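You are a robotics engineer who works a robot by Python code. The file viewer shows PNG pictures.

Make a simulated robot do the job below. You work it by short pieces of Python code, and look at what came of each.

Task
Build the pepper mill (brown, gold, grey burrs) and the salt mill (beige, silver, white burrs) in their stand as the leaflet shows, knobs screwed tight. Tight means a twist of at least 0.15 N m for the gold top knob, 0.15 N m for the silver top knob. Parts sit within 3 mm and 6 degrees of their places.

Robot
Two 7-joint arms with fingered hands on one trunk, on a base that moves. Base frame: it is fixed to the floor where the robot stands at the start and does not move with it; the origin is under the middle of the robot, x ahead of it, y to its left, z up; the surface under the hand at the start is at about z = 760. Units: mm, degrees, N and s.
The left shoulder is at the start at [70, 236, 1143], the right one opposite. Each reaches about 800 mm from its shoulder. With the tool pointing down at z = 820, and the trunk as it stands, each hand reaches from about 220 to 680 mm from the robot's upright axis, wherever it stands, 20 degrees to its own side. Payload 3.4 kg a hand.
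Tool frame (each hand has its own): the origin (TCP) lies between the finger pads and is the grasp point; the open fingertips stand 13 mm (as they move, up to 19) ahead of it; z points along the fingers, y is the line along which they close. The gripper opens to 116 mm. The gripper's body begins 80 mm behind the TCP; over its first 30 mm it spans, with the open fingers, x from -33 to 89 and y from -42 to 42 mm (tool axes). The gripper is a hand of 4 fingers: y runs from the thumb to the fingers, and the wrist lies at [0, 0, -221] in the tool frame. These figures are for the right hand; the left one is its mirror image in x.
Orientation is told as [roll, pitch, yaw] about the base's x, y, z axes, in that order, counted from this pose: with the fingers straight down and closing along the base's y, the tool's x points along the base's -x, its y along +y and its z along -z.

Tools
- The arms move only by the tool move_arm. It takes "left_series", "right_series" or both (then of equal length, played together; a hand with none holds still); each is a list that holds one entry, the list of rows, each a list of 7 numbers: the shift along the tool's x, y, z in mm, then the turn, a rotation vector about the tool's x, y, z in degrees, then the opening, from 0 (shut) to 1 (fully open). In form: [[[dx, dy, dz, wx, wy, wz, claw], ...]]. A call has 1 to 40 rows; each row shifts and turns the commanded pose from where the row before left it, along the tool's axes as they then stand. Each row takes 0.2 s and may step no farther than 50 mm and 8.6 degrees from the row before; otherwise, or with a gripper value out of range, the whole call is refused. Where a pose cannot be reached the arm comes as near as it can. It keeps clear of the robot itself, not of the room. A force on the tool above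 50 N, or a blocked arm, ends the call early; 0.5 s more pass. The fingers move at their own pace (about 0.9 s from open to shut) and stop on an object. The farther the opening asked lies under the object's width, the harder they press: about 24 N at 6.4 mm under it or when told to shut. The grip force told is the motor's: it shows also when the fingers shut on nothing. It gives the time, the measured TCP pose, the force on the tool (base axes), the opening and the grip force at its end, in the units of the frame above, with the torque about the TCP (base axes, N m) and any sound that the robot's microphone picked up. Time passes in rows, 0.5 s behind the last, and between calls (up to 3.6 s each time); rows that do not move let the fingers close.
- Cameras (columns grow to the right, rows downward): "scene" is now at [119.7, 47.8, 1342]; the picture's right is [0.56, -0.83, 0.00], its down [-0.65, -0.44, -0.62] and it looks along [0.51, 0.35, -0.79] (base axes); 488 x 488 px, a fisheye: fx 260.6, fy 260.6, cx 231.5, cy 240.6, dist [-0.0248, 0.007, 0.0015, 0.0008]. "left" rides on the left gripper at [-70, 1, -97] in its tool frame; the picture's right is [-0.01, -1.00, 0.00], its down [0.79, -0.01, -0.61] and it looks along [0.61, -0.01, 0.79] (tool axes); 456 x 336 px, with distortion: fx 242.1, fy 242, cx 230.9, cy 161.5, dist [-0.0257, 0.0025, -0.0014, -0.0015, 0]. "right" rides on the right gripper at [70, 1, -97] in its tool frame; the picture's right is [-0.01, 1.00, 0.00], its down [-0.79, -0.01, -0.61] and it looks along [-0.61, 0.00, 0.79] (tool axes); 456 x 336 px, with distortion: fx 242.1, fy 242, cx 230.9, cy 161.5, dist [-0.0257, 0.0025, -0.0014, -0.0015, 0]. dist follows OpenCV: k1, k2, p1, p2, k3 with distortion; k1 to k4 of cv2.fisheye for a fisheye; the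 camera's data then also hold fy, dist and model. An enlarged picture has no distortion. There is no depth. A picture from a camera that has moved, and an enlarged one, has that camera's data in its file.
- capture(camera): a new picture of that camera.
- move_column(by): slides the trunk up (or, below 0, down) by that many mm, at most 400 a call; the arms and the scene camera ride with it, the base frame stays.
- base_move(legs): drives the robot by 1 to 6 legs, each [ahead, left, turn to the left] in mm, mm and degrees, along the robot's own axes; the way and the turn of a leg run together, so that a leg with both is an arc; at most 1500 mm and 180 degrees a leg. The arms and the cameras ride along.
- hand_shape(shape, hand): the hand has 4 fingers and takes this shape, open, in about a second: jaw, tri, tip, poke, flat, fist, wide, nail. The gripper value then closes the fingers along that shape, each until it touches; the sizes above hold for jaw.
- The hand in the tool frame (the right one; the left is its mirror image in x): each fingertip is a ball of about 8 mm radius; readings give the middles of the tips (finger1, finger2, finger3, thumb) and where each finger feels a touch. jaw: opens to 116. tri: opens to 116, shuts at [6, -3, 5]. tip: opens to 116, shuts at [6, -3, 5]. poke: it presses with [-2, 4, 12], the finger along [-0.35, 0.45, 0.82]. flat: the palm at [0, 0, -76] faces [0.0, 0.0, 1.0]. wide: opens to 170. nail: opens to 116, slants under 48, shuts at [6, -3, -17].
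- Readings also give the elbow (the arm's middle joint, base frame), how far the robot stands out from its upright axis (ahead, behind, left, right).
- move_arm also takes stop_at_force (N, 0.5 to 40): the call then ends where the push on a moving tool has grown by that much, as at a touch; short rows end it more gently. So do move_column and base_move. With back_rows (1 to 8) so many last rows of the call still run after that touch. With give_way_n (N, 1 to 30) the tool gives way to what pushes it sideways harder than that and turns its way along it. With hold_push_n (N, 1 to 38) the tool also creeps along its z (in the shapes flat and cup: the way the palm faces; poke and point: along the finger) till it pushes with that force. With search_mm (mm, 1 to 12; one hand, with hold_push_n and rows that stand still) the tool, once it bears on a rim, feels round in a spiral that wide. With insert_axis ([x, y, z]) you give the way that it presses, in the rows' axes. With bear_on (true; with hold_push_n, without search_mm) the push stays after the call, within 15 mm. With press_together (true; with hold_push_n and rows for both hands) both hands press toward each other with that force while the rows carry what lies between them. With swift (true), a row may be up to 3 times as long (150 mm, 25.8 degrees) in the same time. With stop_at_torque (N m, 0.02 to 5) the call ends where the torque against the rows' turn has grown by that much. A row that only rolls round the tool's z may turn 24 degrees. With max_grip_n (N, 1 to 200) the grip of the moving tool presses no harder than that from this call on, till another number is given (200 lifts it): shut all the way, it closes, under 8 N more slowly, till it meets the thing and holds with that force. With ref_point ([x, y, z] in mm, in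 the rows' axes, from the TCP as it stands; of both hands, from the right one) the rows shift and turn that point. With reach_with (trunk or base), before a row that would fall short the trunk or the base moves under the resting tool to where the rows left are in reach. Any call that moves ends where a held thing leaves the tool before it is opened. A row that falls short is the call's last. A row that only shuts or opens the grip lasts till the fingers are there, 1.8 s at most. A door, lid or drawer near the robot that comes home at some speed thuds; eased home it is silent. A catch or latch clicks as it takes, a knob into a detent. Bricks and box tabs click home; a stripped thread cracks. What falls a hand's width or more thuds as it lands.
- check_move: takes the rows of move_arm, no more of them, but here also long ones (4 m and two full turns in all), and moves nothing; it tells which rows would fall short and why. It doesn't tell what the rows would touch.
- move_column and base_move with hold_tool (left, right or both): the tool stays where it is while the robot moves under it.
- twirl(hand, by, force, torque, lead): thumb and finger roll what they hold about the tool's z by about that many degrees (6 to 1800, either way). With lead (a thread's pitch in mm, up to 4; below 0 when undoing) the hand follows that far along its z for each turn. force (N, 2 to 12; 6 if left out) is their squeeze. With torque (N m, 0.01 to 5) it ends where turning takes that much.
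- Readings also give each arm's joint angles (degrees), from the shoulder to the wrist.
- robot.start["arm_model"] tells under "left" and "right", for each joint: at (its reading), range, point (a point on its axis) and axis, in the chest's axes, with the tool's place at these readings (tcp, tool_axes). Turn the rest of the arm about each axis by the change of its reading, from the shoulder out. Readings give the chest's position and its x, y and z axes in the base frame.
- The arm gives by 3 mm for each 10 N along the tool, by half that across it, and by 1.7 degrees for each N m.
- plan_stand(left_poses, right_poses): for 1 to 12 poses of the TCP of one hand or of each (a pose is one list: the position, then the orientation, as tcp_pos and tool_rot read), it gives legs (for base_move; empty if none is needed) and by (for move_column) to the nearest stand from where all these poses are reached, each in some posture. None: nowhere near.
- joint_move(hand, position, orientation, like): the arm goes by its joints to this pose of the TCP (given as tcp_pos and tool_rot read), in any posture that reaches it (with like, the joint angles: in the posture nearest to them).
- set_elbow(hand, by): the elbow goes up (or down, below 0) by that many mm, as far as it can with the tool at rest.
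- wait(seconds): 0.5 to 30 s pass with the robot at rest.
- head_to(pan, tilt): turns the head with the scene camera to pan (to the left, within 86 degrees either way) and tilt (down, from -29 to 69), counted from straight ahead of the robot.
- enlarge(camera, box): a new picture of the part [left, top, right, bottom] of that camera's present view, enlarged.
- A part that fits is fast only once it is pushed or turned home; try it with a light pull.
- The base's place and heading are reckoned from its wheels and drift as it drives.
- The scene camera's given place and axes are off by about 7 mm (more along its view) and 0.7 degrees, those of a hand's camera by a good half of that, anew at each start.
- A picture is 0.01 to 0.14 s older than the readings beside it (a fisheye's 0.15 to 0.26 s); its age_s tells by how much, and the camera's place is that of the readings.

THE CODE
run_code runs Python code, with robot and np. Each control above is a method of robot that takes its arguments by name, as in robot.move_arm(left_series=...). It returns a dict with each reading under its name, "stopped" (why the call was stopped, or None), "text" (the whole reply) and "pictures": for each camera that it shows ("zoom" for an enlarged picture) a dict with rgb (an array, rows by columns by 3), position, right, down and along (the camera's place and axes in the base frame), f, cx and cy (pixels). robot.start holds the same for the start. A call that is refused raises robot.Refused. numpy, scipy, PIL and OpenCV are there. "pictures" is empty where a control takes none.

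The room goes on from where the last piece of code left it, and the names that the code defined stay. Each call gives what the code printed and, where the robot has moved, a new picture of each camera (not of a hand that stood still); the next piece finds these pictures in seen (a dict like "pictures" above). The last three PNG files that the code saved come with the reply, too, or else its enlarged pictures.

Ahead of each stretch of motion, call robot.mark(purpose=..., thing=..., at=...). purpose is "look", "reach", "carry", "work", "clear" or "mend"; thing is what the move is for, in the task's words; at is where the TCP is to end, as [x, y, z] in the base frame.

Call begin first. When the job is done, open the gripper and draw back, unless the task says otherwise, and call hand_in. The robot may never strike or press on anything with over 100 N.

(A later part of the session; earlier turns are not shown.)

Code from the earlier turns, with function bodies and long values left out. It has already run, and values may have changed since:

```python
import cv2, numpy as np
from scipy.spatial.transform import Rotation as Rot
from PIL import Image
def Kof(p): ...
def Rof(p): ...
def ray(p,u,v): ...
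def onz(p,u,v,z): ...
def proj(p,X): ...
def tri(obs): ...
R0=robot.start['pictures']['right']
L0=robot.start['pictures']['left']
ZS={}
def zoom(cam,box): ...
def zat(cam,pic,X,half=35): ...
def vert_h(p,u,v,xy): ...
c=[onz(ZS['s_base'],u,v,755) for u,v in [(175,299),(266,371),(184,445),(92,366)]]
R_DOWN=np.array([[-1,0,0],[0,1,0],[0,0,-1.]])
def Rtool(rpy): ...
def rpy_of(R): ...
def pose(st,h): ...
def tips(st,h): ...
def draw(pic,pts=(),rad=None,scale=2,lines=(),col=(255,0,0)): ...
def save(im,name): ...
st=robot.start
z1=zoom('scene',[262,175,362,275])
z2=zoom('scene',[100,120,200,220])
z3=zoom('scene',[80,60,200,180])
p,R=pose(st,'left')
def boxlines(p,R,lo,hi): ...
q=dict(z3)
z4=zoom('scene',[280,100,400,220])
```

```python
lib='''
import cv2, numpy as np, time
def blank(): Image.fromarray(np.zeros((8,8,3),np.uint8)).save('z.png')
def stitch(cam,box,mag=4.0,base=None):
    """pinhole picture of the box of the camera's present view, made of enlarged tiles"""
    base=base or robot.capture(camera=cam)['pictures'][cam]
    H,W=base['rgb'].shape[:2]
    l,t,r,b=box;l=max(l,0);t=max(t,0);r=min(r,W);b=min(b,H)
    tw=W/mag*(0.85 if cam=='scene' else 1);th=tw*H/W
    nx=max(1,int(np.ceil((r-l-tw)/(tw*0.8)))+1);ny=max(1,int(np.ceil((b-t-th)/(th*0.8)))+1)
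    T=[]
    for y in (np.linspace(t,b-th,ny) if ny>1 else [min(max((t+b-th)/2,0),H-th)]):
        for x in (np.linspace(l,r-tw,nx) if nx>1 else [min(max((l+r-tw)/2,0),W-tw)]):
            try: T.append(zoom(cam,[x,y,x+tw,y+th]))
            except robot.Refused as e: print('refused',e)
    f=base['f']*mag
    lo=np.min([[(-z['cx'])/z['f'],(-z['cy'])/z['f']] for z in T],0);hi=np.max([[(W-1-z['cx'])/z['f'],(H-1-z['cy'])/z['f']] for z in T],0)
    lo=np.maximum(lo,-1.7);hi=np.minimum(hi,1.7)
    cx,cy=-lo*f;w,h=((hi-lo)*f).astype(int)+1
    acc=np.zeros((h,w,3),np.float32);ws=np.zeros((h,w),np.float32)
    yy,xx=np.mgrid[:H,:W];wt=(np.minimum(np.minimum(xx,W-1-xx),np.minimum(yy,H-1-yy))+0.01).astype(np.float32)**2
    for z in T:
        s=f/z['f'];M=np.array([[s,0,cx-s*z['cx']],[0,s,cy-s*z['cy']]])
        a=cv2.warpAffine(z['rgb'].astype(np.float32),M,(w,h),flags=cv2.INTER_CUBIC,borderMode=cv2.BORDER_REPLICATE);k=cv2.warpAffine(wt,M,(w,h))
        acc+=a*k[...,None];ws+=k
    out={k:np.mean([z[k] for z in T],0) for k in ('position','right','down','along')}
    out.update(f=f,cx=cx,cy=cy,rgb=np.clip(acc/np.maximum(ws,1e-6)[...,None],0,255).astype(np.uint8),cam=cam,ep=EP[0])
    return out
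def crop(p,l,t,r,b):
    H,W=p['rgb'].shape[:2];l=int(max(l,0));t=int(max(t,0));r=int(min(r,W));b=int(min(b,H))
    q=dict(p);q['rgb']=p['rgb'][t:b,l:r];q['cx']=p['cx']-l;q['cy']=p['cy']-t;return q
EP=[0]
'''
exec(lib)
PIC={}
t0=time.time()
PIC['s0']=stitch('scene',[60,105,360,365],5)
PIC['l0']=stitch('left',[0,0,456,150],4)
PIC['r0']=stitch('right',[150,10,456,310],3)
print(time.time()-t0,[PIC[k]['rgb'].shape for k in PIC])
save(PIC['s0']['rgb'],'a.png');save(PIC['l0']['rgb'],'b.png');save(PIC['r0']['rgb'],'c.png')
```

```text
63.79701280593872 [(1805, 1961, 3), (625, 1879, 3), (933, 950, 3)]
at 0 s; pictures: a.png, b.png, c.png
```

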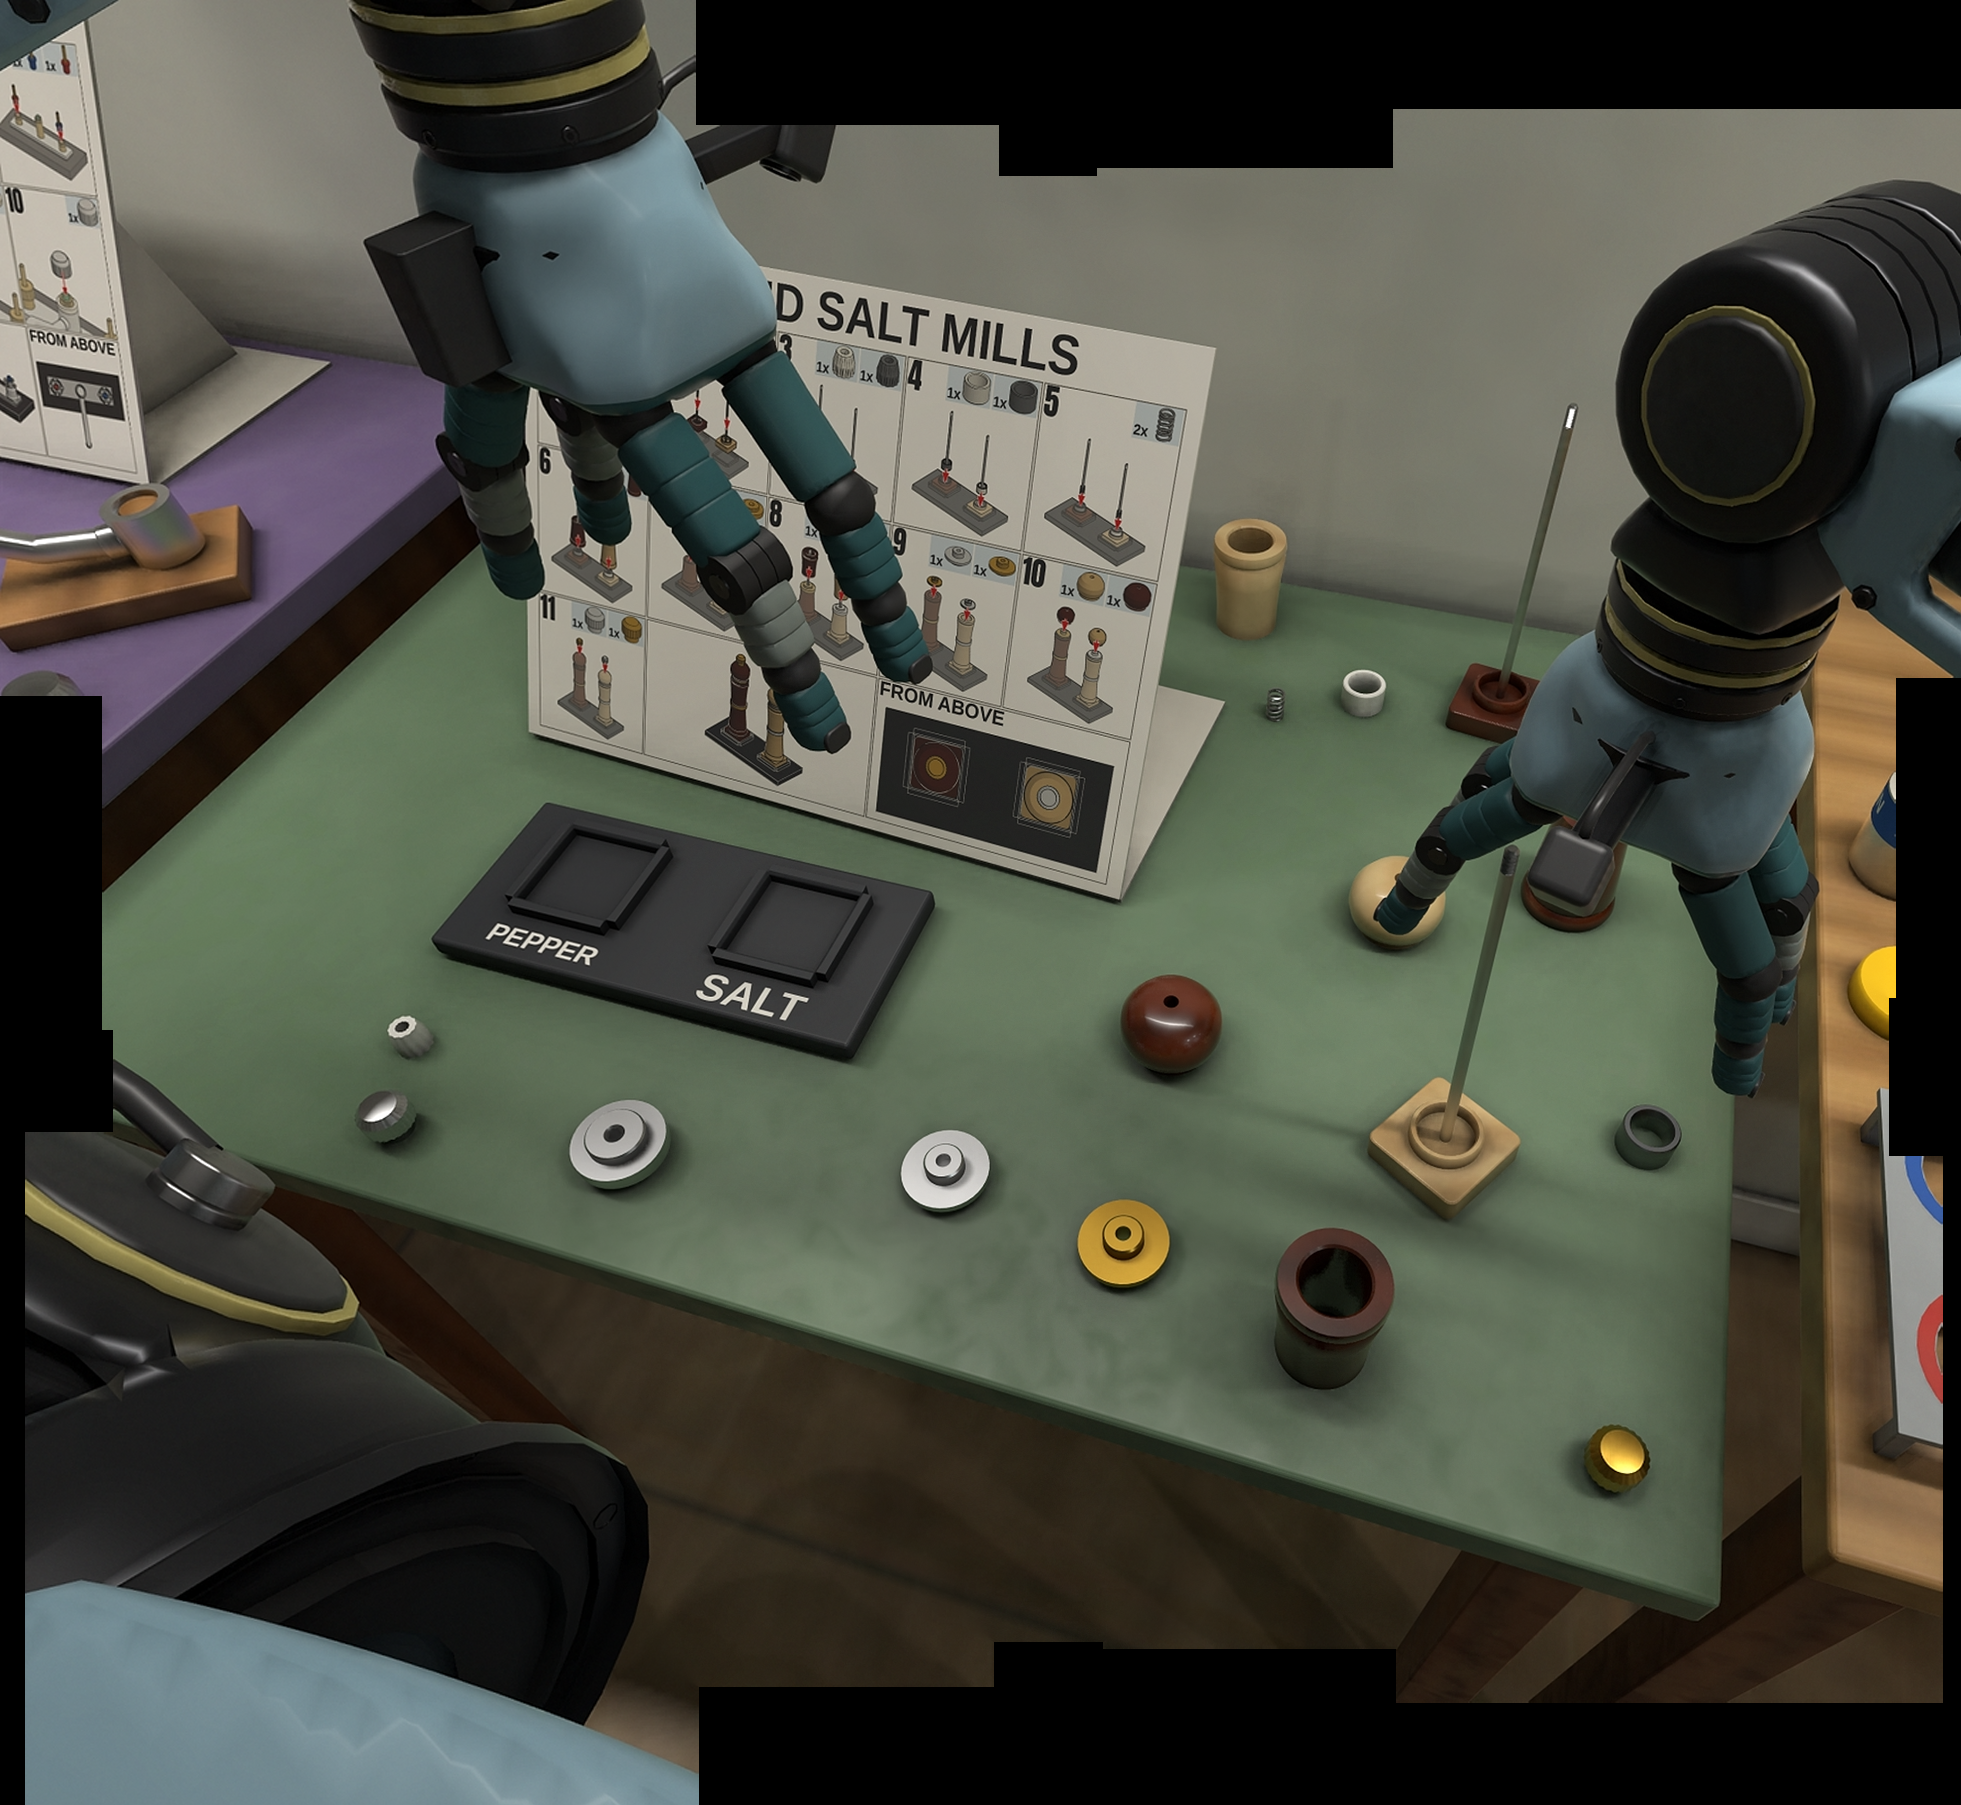

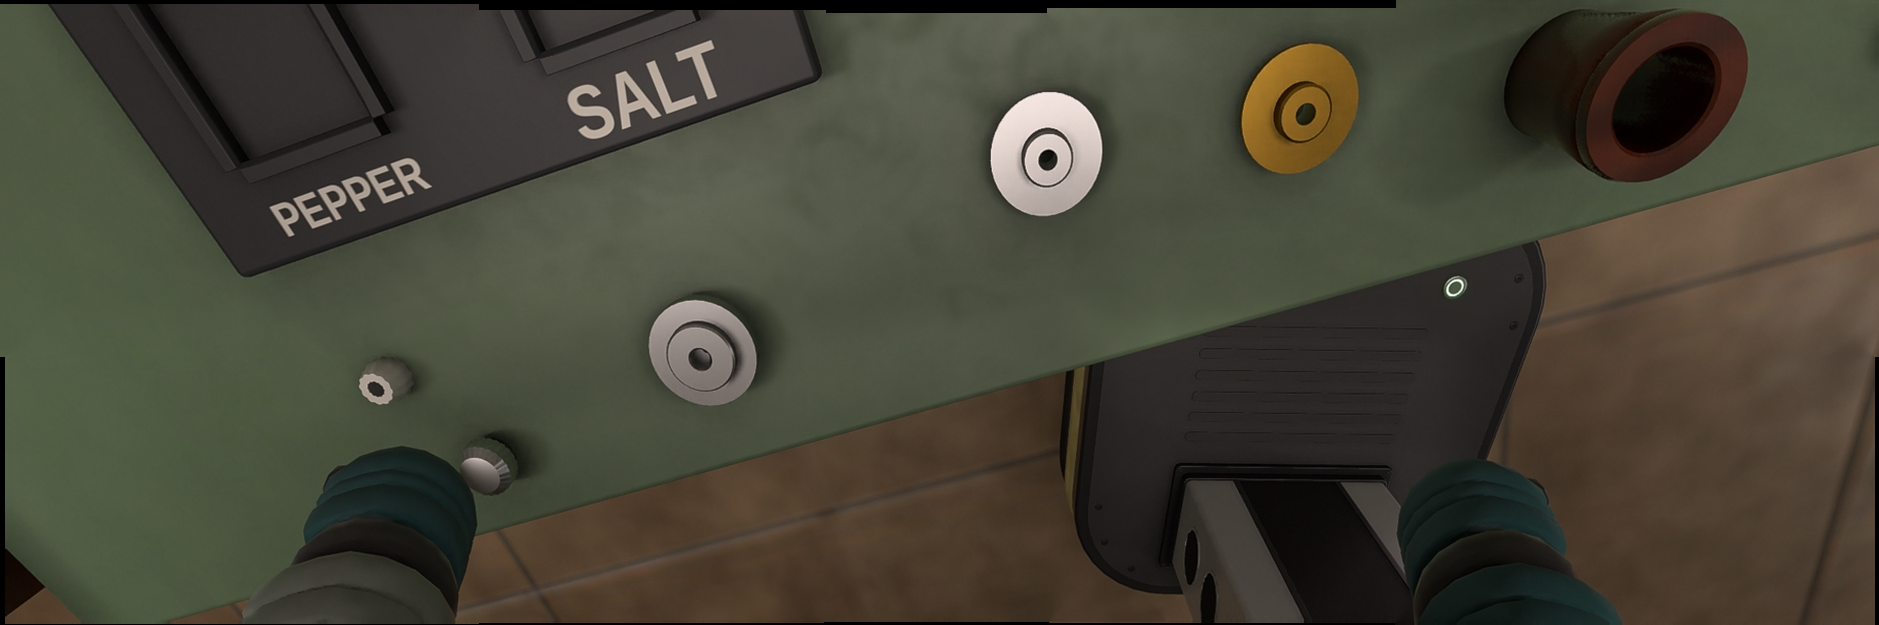

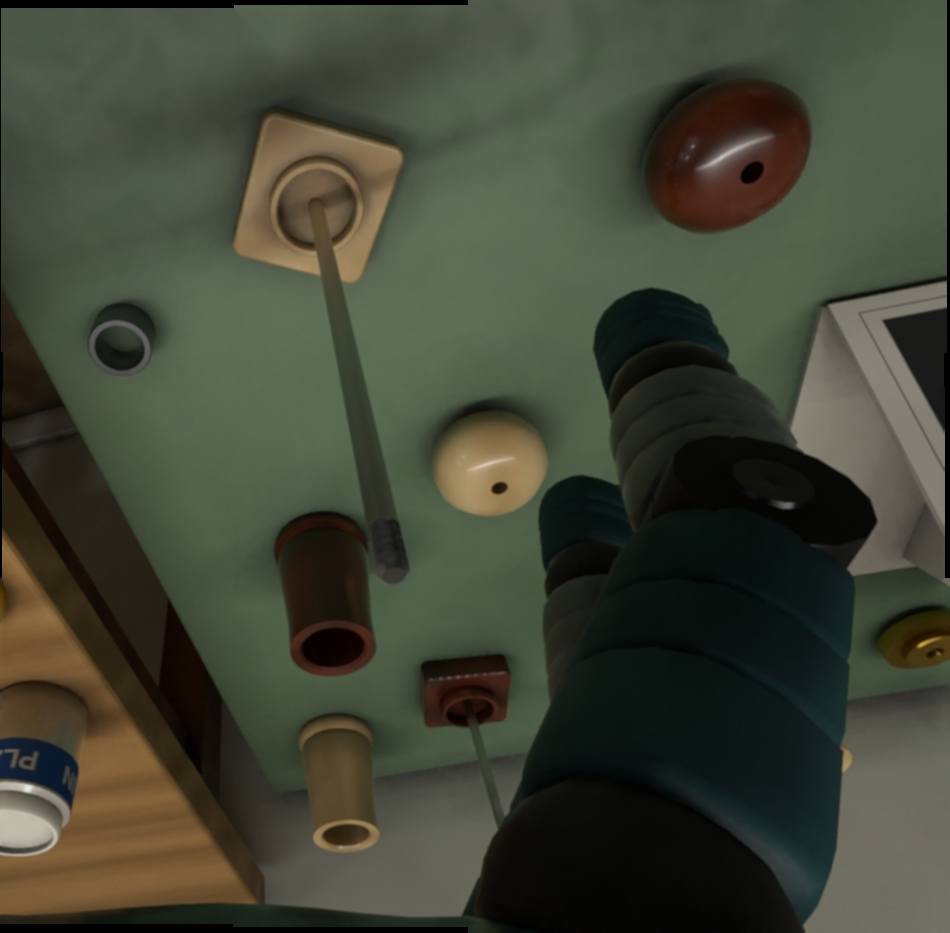

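```python
from scipy.optimize import least_squares
for k in PIC: print(k,PIC[k]['f'],PIC[k]['cx'],PIC[k]['cy'])
lib2='''
CAL={'scene':np.zeros(6),'left':np.zeros(6),'right':np.zeros(6)}   # dt(mm), dr(deg) in camera axes
EPT={0:np.zeros(3)}   # epoch frame -> world: x,y,yaw
def Rz(a): a=np.radians(a);c,s=np.cos(a),np.sin(a);return np.array([[c,-s,0],[s,c,0],[0,0,1.]])
def orth(R): U,_,V=np.linalg.svd(R);return U@V
def e2w(X,ep,E=None):
    e=(E or EPT)[ep];return np.asarray(X,float)@Rz(e[2]).T+[e[0],e[1],0]
def w2e(X,ep,E=None):
    e=(E or EPT)[ep];return (np.asarray(X,float)-[e[0],e[1],0])@Rz(e[2])
def fix(p,C=None,E=None,world=True):
    c=(C or CAL)[p['cam']];R=orth(Rof(p));o=p['position']+R@c[:3];R=R@Rot.from_rotvec(np.radians(c[3:])).as_matrix()
    if world:
        e=(E or EPT)[p['ep']];o=e2w(o,p['ep'],E);R=Rz(e[2])@R
    q=dict(p);q.update(position=o,right=R[:,0],down=R[:,1],along=R[:,2]);return q
'''
exec(lib2)
OBS=[]  # (pic,name,u,v,sigma)
def add(pic,s=1.0,**kw):
    for n,(u,v) in kw.items(): OBS.append((pic,n,u,v,s))
add('s0',wcone=(402,1027),smid=(614,1133),stop=(943,1160),gtop=(1123,1234),bup=(1336,1281),bhead=(1171,1001),gring=(1651,1128),yfoot=(1446,1138),ytip=(1511,849),bfoot=(1504,694),leafFR=(1121,901),P1=(486,939),R1=(594,965),T1=(808,997),s=1.5)
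add('l0',wcone=(376,389),smid=(700,359),stop=(1048,160),gtop=(1305,114),bup=(1666,97),P1=(289,237),R1=(432,185),T1=(713,41),s=1.5)
add('r0',bhead=(752,172),gring=(121,346),yfoot=(317,204),ytip=(394,574),bfoot=(471,708),leafFR=(827,304),s=1.5)
KN={}
tl=tips(st,'left');tr=tips(st,'right')
nom={'l':[[-19,66,5],[19,66,5],[19,-66,5],[-19,-66,5]],'r':[[19,66,5],[-19,66,5],[-19,-66,5],[19,-66,5]]}
for h,hh in (('l','left'),('r','right')):
    p,R=pose(st,hh)
    for i in range(4): KN[f'{h}tip{i}']=(0,p+R@np.array(nom[h][i],float))
for n in KN: print(n,proj(PIC['s0'],KN[n][1]),proj(PIC[n[0]+'0'],KN[n][1]))
save(np.hstack([cv2.resize(PIC['s0']['rgb'][450:780,450:980],None,fx=2,fy=2,interpolation=cv2.INTER_CUBIC)]),'a.png')
save(np.hstack([cv2.resize(PIC['s0']['rgb'][820:1120,1340:1840],None,fx=2,fy=2,interpolation=cv2.INTER_CUBIC)]),'b.png')
```

```text
s0 1303.0 1164.2223072717331 947.079387643521
l0 968.4 947.5234319142021 666.0003943044907
r0 726.3 248.33051470588234 468.1951212471132
ltip0 [[616.23 473.25]] [[401.34 481.3 ]]
ltip1 [[526.61 526.68]] [[492.11 729.94]]
ltip2 [[820.52 674.1 ]] [[1438.16  737.52]]
ltip3 [[906.24 607.46]] [[1542.48  492.34]]
rtip0 [[1393.57  874.09]] [[686.53 311.92]]
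rtip1 [[1438.31  815.44]] [[612.59 503.93]]
rtip2 [[1762.97  961.5 ]] [[-107.27  511.29]]
rtip3 [[1727.51 1032.3 ]] [[-184.3   321.61]]
at 0 s; pictures: a.png, b.png
```

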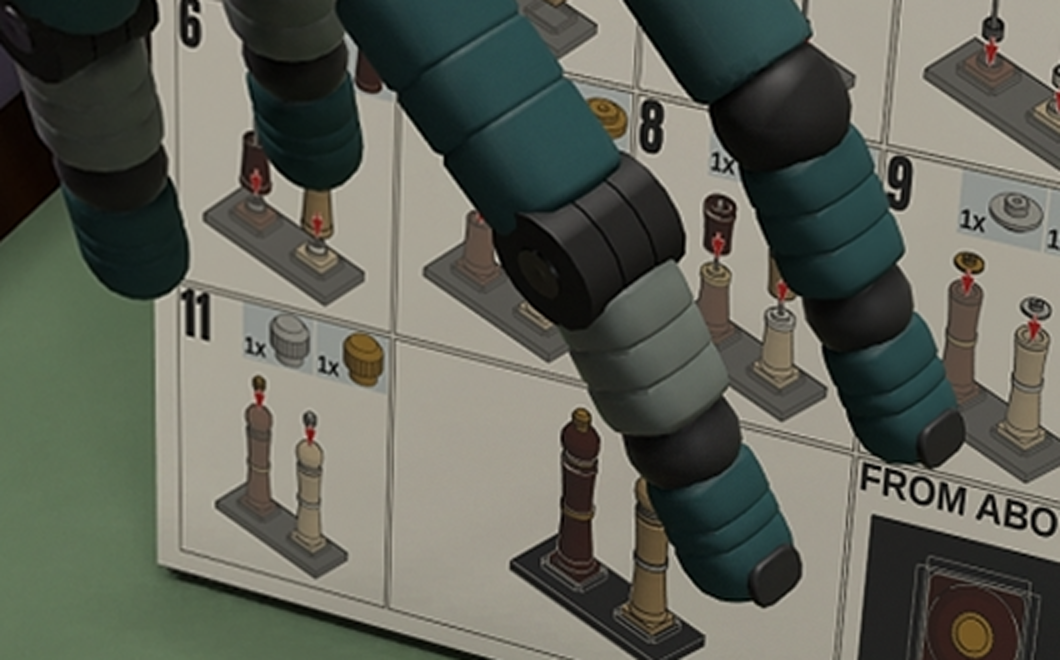

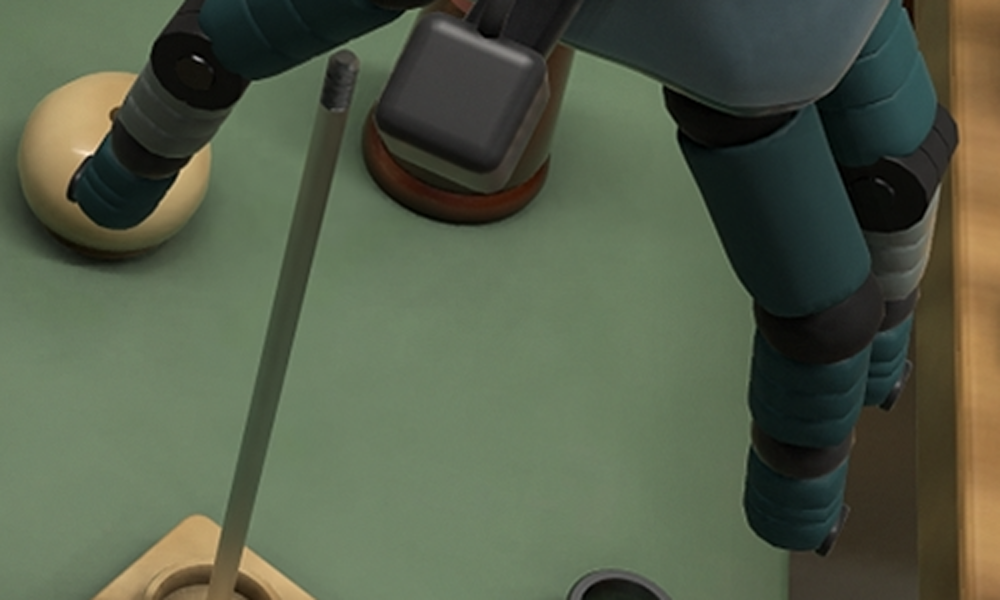

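```python
add('s0',s=2.5,ltip1=(518.3,573.3),ltip0=(605.3,519.3),ltip2=(818.8,722.3),ltip3=(902.8,654.8),rtip0=(1400.8,912.3),rtip3=(1736.3,1071.3))
add('l0',s=8,ltip0=(402,522),ltip3=(1476,535))
add('r0',s=6,rtip0=(653,345),rtip1=(585,521))
lib3='''
PT={}; SAMEZ=[]; ODO={}
def solveBA(verbose=True,fixcal=False):
    names=sorted({o[1] for o in OBS if o[1] not in KN and sum(1 for q in OBS if q[1]==o[1])>1})
    for n in names:
        if n not in PT: PT[n]=tri([(fix(PIC[o[0]]),o[2],o[3]) for o in OBS if o[1]==n])[0]
    eps=[e for e in EPT if e!=0];cams=['scene','left','right']
    x0=np.concatenate([CAL[c] for c in cams]+[EPT[e] for e in eps]+[PT[n] for n in names])
    by={}
    for o in OBS:
        if o[1] in KN or o[1] in names: by.setdefault(o[0],[]).append(o)
    def unpack(x):
        C={c:x[6*i:6*i+6] for i,c in enumerate(cams)};E={0:np.zeros(3)};E.update({e:x[18+3*i:21+3*i] for i,e in enumerate(eps)})
        k=18+3*len(eps);P={n:x[k+3*i:k+3*i+3] for i,n in enumerate(names)};return C,E,P
    def res(x,show=False):
        C,E,P=unpack(x);r=[]
        for pn,os_ in by.items():
            q=fix(PIC[pn],C,E);X=np.array([e2w(KN[o[1]][1],KN[o[1]][0],E) if o[1] in KN else P[o[1]] for o in os_])
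            d=proj(q,X)-np.array([o[2:4] for o in os_]);r.append((d/np.array([o[4] for o in os_])[:,None]).ravel())
            if show: print(pn,'rms %.1f'%np.sqrt((d**2).mean()),{o[1]:tuple(np.round(e,1).tolist()) for o,e in zip(os_,d) if np.abs(e).max()>2*o[4]})
        r.append(C['scene']/[6,6,9,.7,.7,.7]);r.append(C['left']/[3.5,3.5,5,.4,.4,.4]);r.append(C['right']/[3.5,3.5,5,.4,.4,.4])
        for e in eps: r.append((E[e]-ODO.get(e,np.zeros(3)))/[30,30,3])
        for g in SAMEZ:
            z=np.array([P[n][2] for n in g if n in P])
            if len(z)>1: r.append((z-z.mean())/0.1)
        return np.concatenate(r)
    s=least_squares(res,x0,loss='soft_l1',f_scale=2.,x_scale='jac')
    C,E,P=unpack(s.x);CAL.update(C);EPT.update(E);PT.update(P)
    if verbose:
        res(s.x,True);sd=np.sqrt(np.diag(np.linalg.pinv(s.jac.T@s.jac)))
        for i,c in enumerate(cams): print(c,CAL[c],'+-',sd[6*i:6*i+6])
        for e in eps: print('ep',e,EPT[e])
    return P
'''
exec(lib3)
SAMEZ+= [['P1','R1','T1'],['stop','gtop']]
P=solveBA()
for n in P: print(n,P[n])
```

```text
s0 rms 1.0 {}
l0 rms 1.3 {}
r0 rms 1.3 {}
scene [-3.86 -8.57  5.93  0.85  0.38  0.62] +- [1.83 2.05 1.02 0.26 0.21 0.12]
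left [ 3.66 -4.04 -6.57 -0.19 -0.01 -0.11] +- [1.01 0.95 1.05 0.3  0.25 0.23]
right [ 1.85 -2.89 -5.38  0.28  0.13  0.09] +- [1.74 1.12 2.67 0.33 0.29 0.27]
P1 [302.69 631.73 777.76]
R1 [323.04 567.42 777.76]
T1 [371.85 451.36 777.76]
bfoot [803.53 240.16 784.06]
bhead [464.88 277.84 798.53]
bup [364.06 127.98 825.21]
gring [536.18  43.06 788.73]
gtop [351.18 230.59 777.37]
leafFR [531.03 356.6  765.07]
smid [255.29 472.23 779.98]
stop [334.57 326.78 777.37]
wcone [238.5  619.89 776.16]
yfoot [478.4  124.67 784.79]
ytip [716.77 187.06 745.65]
at 0 s; pictures: none, as the robot has not moved
```

```python
s=fix(PIC['s0']);r=fix(PIC['r0']);l=fix(PIC['l0'])
for zf in (776,785):
    F=onz(s,1446,1138,zf);print(F,vert_h(s,1511,849,F[:2]));F=onz(r,317,204,zf);print(F,vert_h(r,394,574,F[:2]))
    F=onz(s,1504,694,zf);print('brown',F,vert_h(s,1573,406,F[:2]))
print('table edge',[onz(s,u,v,762) for u,v in [(1718,1603),(280,1172),(1733,1100),(103,890),(470,570),(1300,585),(1590,635)]])
print('stand',[onz(s,u,v,777) for u,v in [(431,939),(850,1052),(936,894),(546,801)]])
print('leaf',[onz(s,u,v,764) for u,v in [(529,733),(1121,899),(1225,702)]])
```

```text
[483.95 125.81 776.  ] [481.81 135.49 982.28]
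[481.11 125.45 776.  ] [481.8  122.91 978.63]
brown [813.56 242.63 776.  ] [812.85 245.24 976.4 ]
[478.27 124.71 785.  ] [476.16 134.24 988.  ]
[478.34 124.61 785.  ] [479.01 122.15 981.38]
brown [802.64 239.68 785.  ] [801.94 242.25 982.21]
table edge [array([355.9 , -60.46, 762.  ]), array([150.86, 608.59, 762.  ]), array([596.47,  12.3 , 762.  ]), array([205.97, 869.12, 762.  ]), array([534.49, 953.51, 762.  ]), array([861.3 , 424.43, 762.  ]), array([923.52, 222.85, 762.  ])]
stand [array([285.52, 657.99, 777.  ]), array([357.97, 409.27, 777.  ]), array([468.18, 442.76, 777.  ]), array([394.67, 692.12, 777.  ])]
leaf [array([437.17, 767.09, 764.  ]), array([533.16, 358.12, 764.  ]), array([716.83, 400.1 , 764.  ])]
at 0 s; pictures: none, as the robot has not moved
```

```python
robot.mark(purpose='look',thing='mill parts on the table',at=[464,96,969])
st=robot.head_to(pan=5,tilt=52)
print(st['text'])
PIC['s1']=stitch('scene',[20,110,290,365],4)
save(PIC['s1']['rgb'],'a.png');print({k:v for k,v in PIC['s1'].items() if k!='rgb'})
```

```text
clock: 1.5
left_tcp_pos: [329.7, 366.5, 1095.3]
left_tool_rot: [-0.1, 0.1, 0.0]
left_wrist_force: [-0.8, -0.8, -0.6]
left_wrist_torque: [0.02, -0.01, -0.01]
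left_finger_gap: 116.0
left_grasp_force: 0.0
left_shape: jaw
left_fingertips: [[-19.1, 66.7, 4.7], [19.2, 66.0, 5.0], [19.8, -66.2, 5.4], [-19.4, -66.4, 5.1]]
left_joint angles: [17.2, 100.6, 12.5, 120.7, -64.8, 109.3, -55.3]
left_elbow: [80.3, 501.7, 1208.0]
right_tcp_pos: [464.7, 96.2, 968.5]
right_tool_rot: [-0.2, 0.1, 0.0]
right_wrist_force: [0.1, -0.2, -0.6]
right_wrist_torque: [0.01, 0.01, -0.01]
right_finger_gap: 115.8
right_grasp_force: 0.1
right_shape: jaw
right_fingertips: [[19.4, 65.9, 5.1], [-19.1, 65.8, 4.9], [-19.1, -66.0, 5.3], [18.2, -65.6, 4.7]]
right_joint angles: [90.1, -5.3, -80.9, 66.3, 86.5, -98.3, -18.6]
right_elbow: [338.8, -183.1, 1148.0]
trunk travel left (down, up): [-650.0, 290.0]
robot x, y, heading: [-6.2, 5.7, 0.0]
stands out: [510.0, 263.0, 576.0, 291.0]
chest position: [2.3, 1.4, 1143.4]
chest axes: [[1.0, 0.0, -0.0023], [0.0, 1.0, -0.0018], [0.0023, 0.0018, 1.0]]
head pan, tilt: [5.0, 52.0]
{'position': array([ 133. ,    9.5, 1341.5]), 'right': array([ 0.09, -1.  ,  0.  ]), 'down': array([-0.79, -0.07, -0.61]), 'along': array([ 0.61,  0.05, -0.79]), 'f': 1042.4, 'cx': np.float64(1289.88724963361), 'cy': np.float64(869.6002605438853), 'cam': 'scene', 'ep': 0}
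at 2 s; pictures: scene, a.png
```

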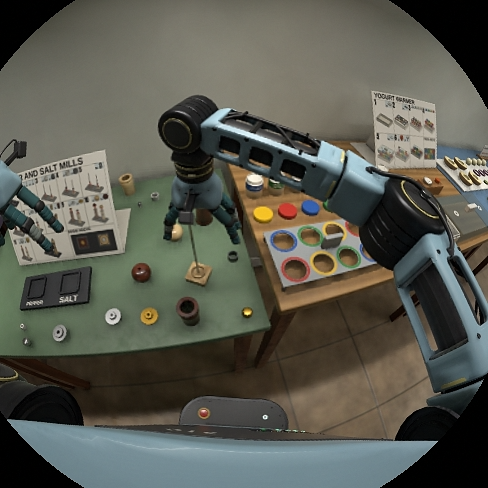

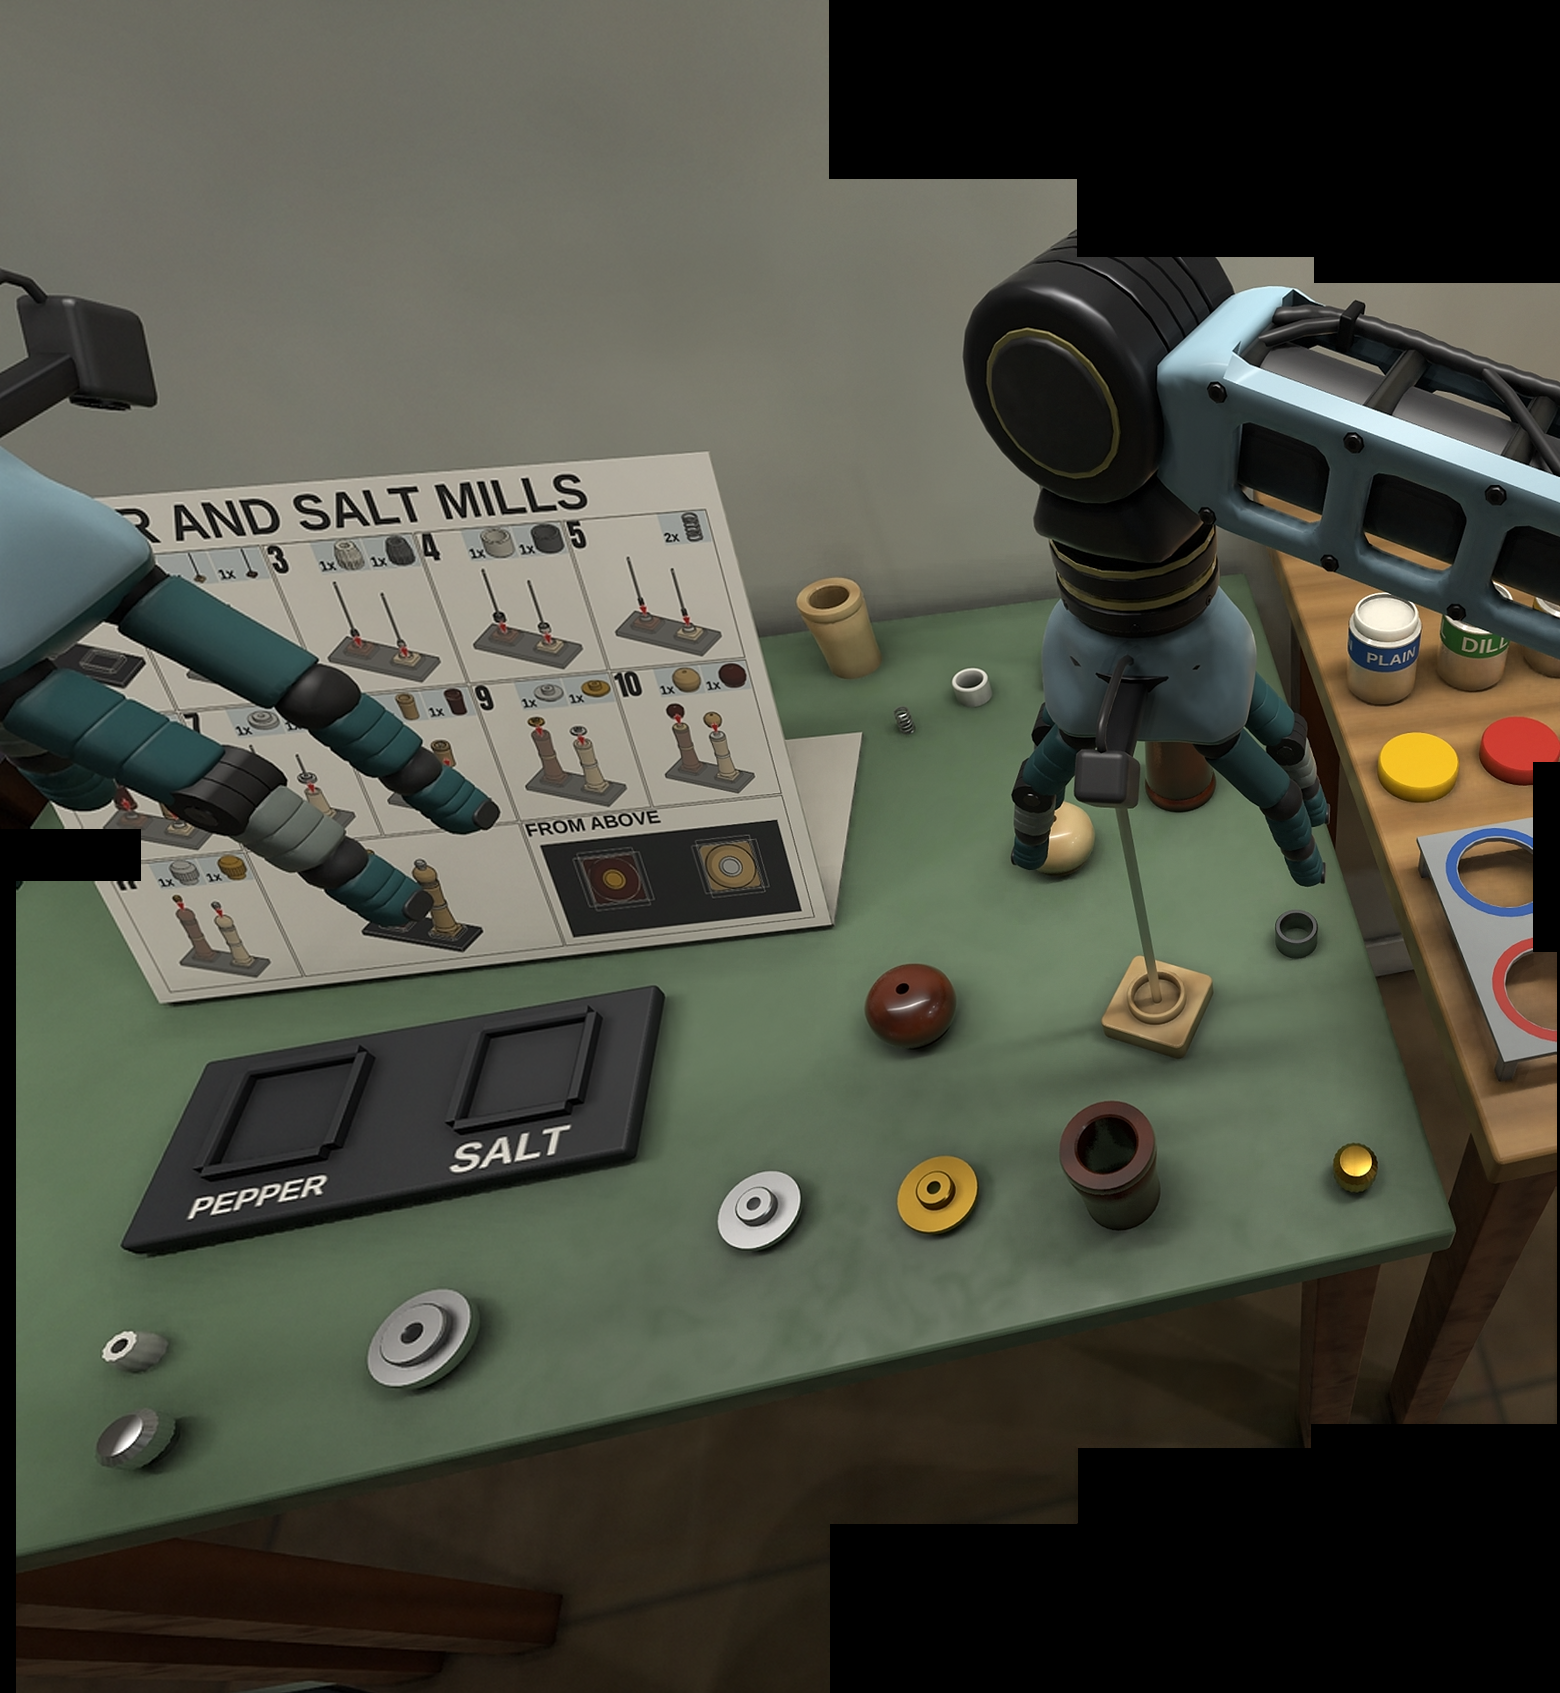

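```python
F=np.array([481.5,125.4,776.]);T=F+[0,0,203]
ims=[]
for k,b in (('s0',(1330,780,1700,1230)),('s1',(980,640,1350,1090)),('r0',(150,150,520,600))):
    q=fix(PIC[k]);c=fix(PIC['r0'])['position']
    ims.append(draw(crop(q,*b),[c] if k!='r0' else [],lines=[np.array([F,T])],scale=1.5))
save(np.hstack(ims),'a.png')
```

```text
at 2 s; pictures: a.png
```

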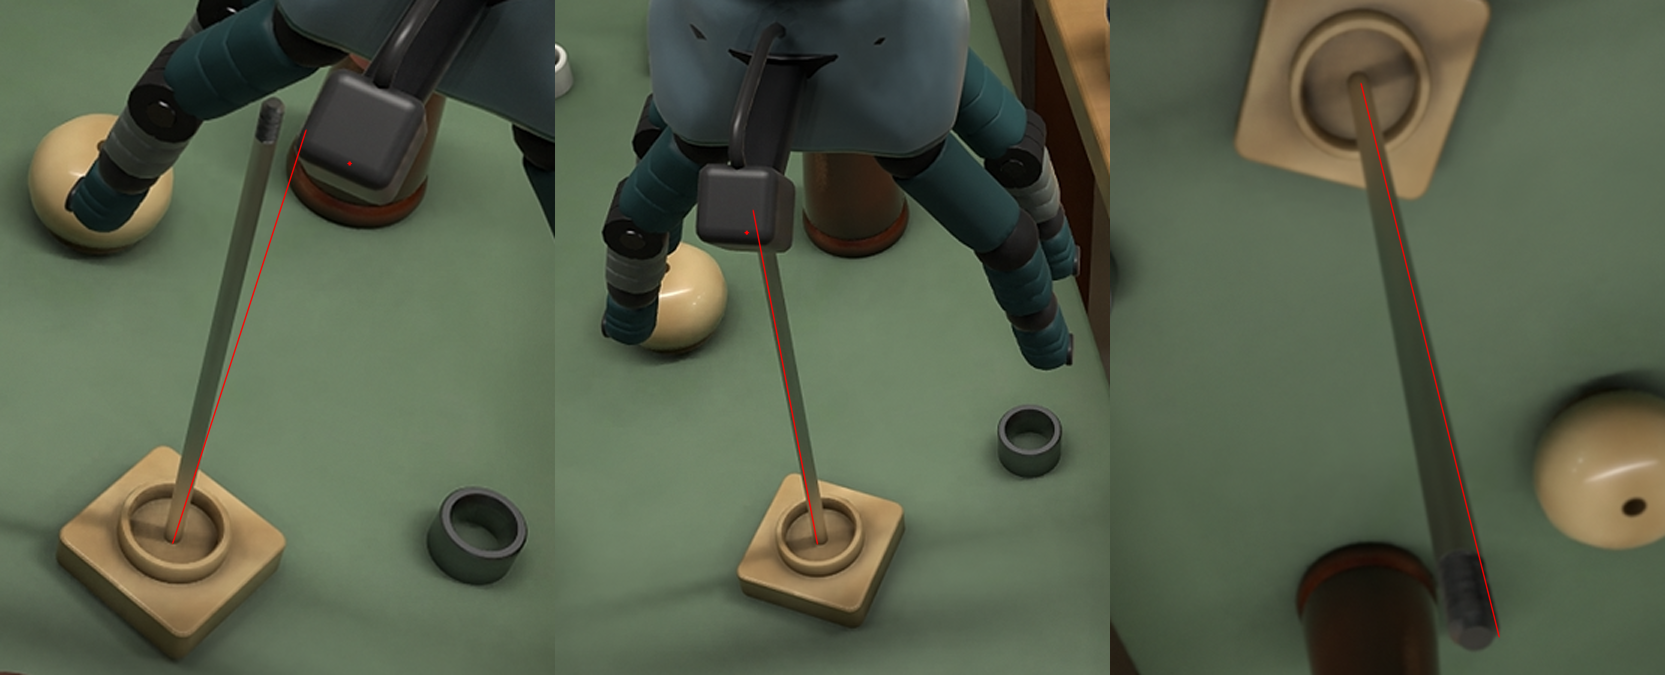

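```python
PIC['r1']=stitch('right',[150,10,456,310],3)
OBS[:]=[o for o in OBS if o[1]!='ytip']
add('s1',s=1.5,wcone=(119,1346),smid=(413,1332),stop=(754,1204),gtop=(933,1188),bup=(1107,1146),bhead=(902,988),gring=(1296,928),yfoot=(1157,997),leafFR=(833,927),P1=(189,1218),R1=(324,1197),T1=(571,1126),leafTR=(709,452),leafFL=(160,1002),leafBR=(862,733),wring=(971,680),yup=(829,597))
add('s0',s=1.5,leafTR=(1216,349),leafFL=(529,733),leafBR=(1225,702),wring=(1364,684),yup=(1250,541))
# the drawn tips may reach past the reported ball middles: loosen them
OBS[:]=[(o[0],o[1],o[2],o[3],o[4]*2.5) if 'tip' in o[1] else o for o in OBS]
P=solveBA()
for n in P: print(n,P[n])
q=fix(PIC['r1']);F=onz(q,317,204,776);T=F+[0,0,203]
save(draw(crop(q,150,50,520,650),lines=[np.array([F,T])],scale=1.5),'a.png')
lib4='''
AM=robot.start['arm_model']
def _rot(a,t):
    a=np.asarray(a,float);a=a/np.linalg.norm(a);K=np.array([[0,-a[2],a[1]],[a[2],0,-a[0]],[-a[1],a[0],0]]);return np.eye(3)+np.sin(t)*K+(1-np.cos(t))*K@K
def fk(h,q):
    m=AM[h];R=np.eye(3);t=np.zeros(3);pts=[];axs=[]
    for i in range(7):
        p0=np.array(m['point'][i]);a=np.array(m['axis'][i]);pts.append(R@p0+t);axs.append(R@a)
        Ri=_rot(a,np.radians(q[i]-m['at'][i]));t=R@(p0-Ri@p0)+t;R=R@Ri
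    return R@np.array(m['tcp'])+t,R@orth(np.array(m['tool_axes']).T),np.array(pts),np.array(axs)
def ik(h,p,R,q0,it=60,null=0.05):
    rg=np.array(AM[h]['range']);q=np.array(q0,float);mid=rg.mean(1);hw=(rg[:,1]-rg[:,0])/2
    for k in range(it):
        pp,RR,pts,axs=fk(h,q);e=np.r_[p-pp,200*Rot.from_matrix(R@RR.T).as_rotvec()]
        J=np.vstack([np.cross(axs,pp-pts).T,200*axs.T]);Ji=J.T@np.linalg.inv(J@J.T+100*np.eye(6))
        g=-((q-mid)/hw)**5*null*(k<it-15)
        dq=np.degrees(Ji@e+(np.eye(7)-Ji@J)@g);dq*=min(1,20/max(np.abs(dq).max(),1e-9))
        q=np.clip(q+dq,rg[:,0]+2,rg[:,1]-2)
    pp,RR,pts,axs=fk(h,q);err=np.linalg.norm(np.r_[p-pp,200*Rot.from_matrix(R@RR.T).as_rotvec()])
    return q,err,pts
def Rtilt(h,az,tilt,camtop=True):
    """fingers point toward azimuth az, leaning tilt from straight down"""
    a=np.array([np.cos(np.radians(az)),np.sin(np.radians(az)),0]);t=np.radians(tilt)
    z=a*np.sin(t)-np.array([0,0,1])*np.cos(t);up=a*np.cos(t)+np.array([0,0,1])*np.sin(t)
    x=up*(1 if (h=='right')==camtop else -1)
    return np.array([x,np.cross(z,x),z]).T
'''
exec(lib4)
for h in ('left','right'): print(fk(h,st[h+'_joint angles'])[:2])
```

```text
s0 rms 1.6 {}
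l0 rms 4.1 {}
r0 rms 3.5 {}
s1 rms 0.9 {'R1': (-0.0, -3.6)}
scene [-2.38 -7.29  3.36  0.89  0.26  0.57] +- [1.52 1.89 1.25 0.18 0.17 0.1 ]
left [ 2.98 -2.82 -6.6   0.   -0.08 -0.13] +- [1.68 1.7  1.57 0.31 0.22 0.24]
right [ 2.57 -2.52 -2.99  0.07  0.01 -0.2 ] +- [1.9  1.58 3.31 0.32 0.29 0.24]
P1 [302.3  636.18 773.42]
R1 [322.22 571.24 773.41]
T1 [371.97 453.66 773.43]
bfoot [800.37 239.   786.79]
bhead [468.1  279.92 792.44]
bup [363.87 127.14 822.38]
gring [544.72  40.93 776.55]
gtop [351.17 230.65 774.17]
leafBR [726.98 406.56 753.51]
leafFL [443.94 786.38 750.4 ]
leafFR [535.31 360.49 757.32]
leafTR [ 686.5   397.25 1019.3 ]
smid [254.58 474.35 776.67]
stop [334.44 327.6  774.18]
wcone [237.35 623.74 772.78]
wring [800.82 337.56 749.96]
yfoot [483.41 124.73 776.1 ]
yup [827.53 450.63 808.99]
(array([324.93, 362.57, -45.06]), array([[-1.  , -0.  ,  0.01],
       [-0.  ,  1.  ,  0.  ],
       [-0.01,  0.  , -1.  ]]))
(array([ 460.52,   91.51, -172.74]), array([[-1.,  0.,  0.],
       [ 0.,  1.,  0.],
       [-0.,  0., -1.]]))
at 2 s; pictures: a.png
```

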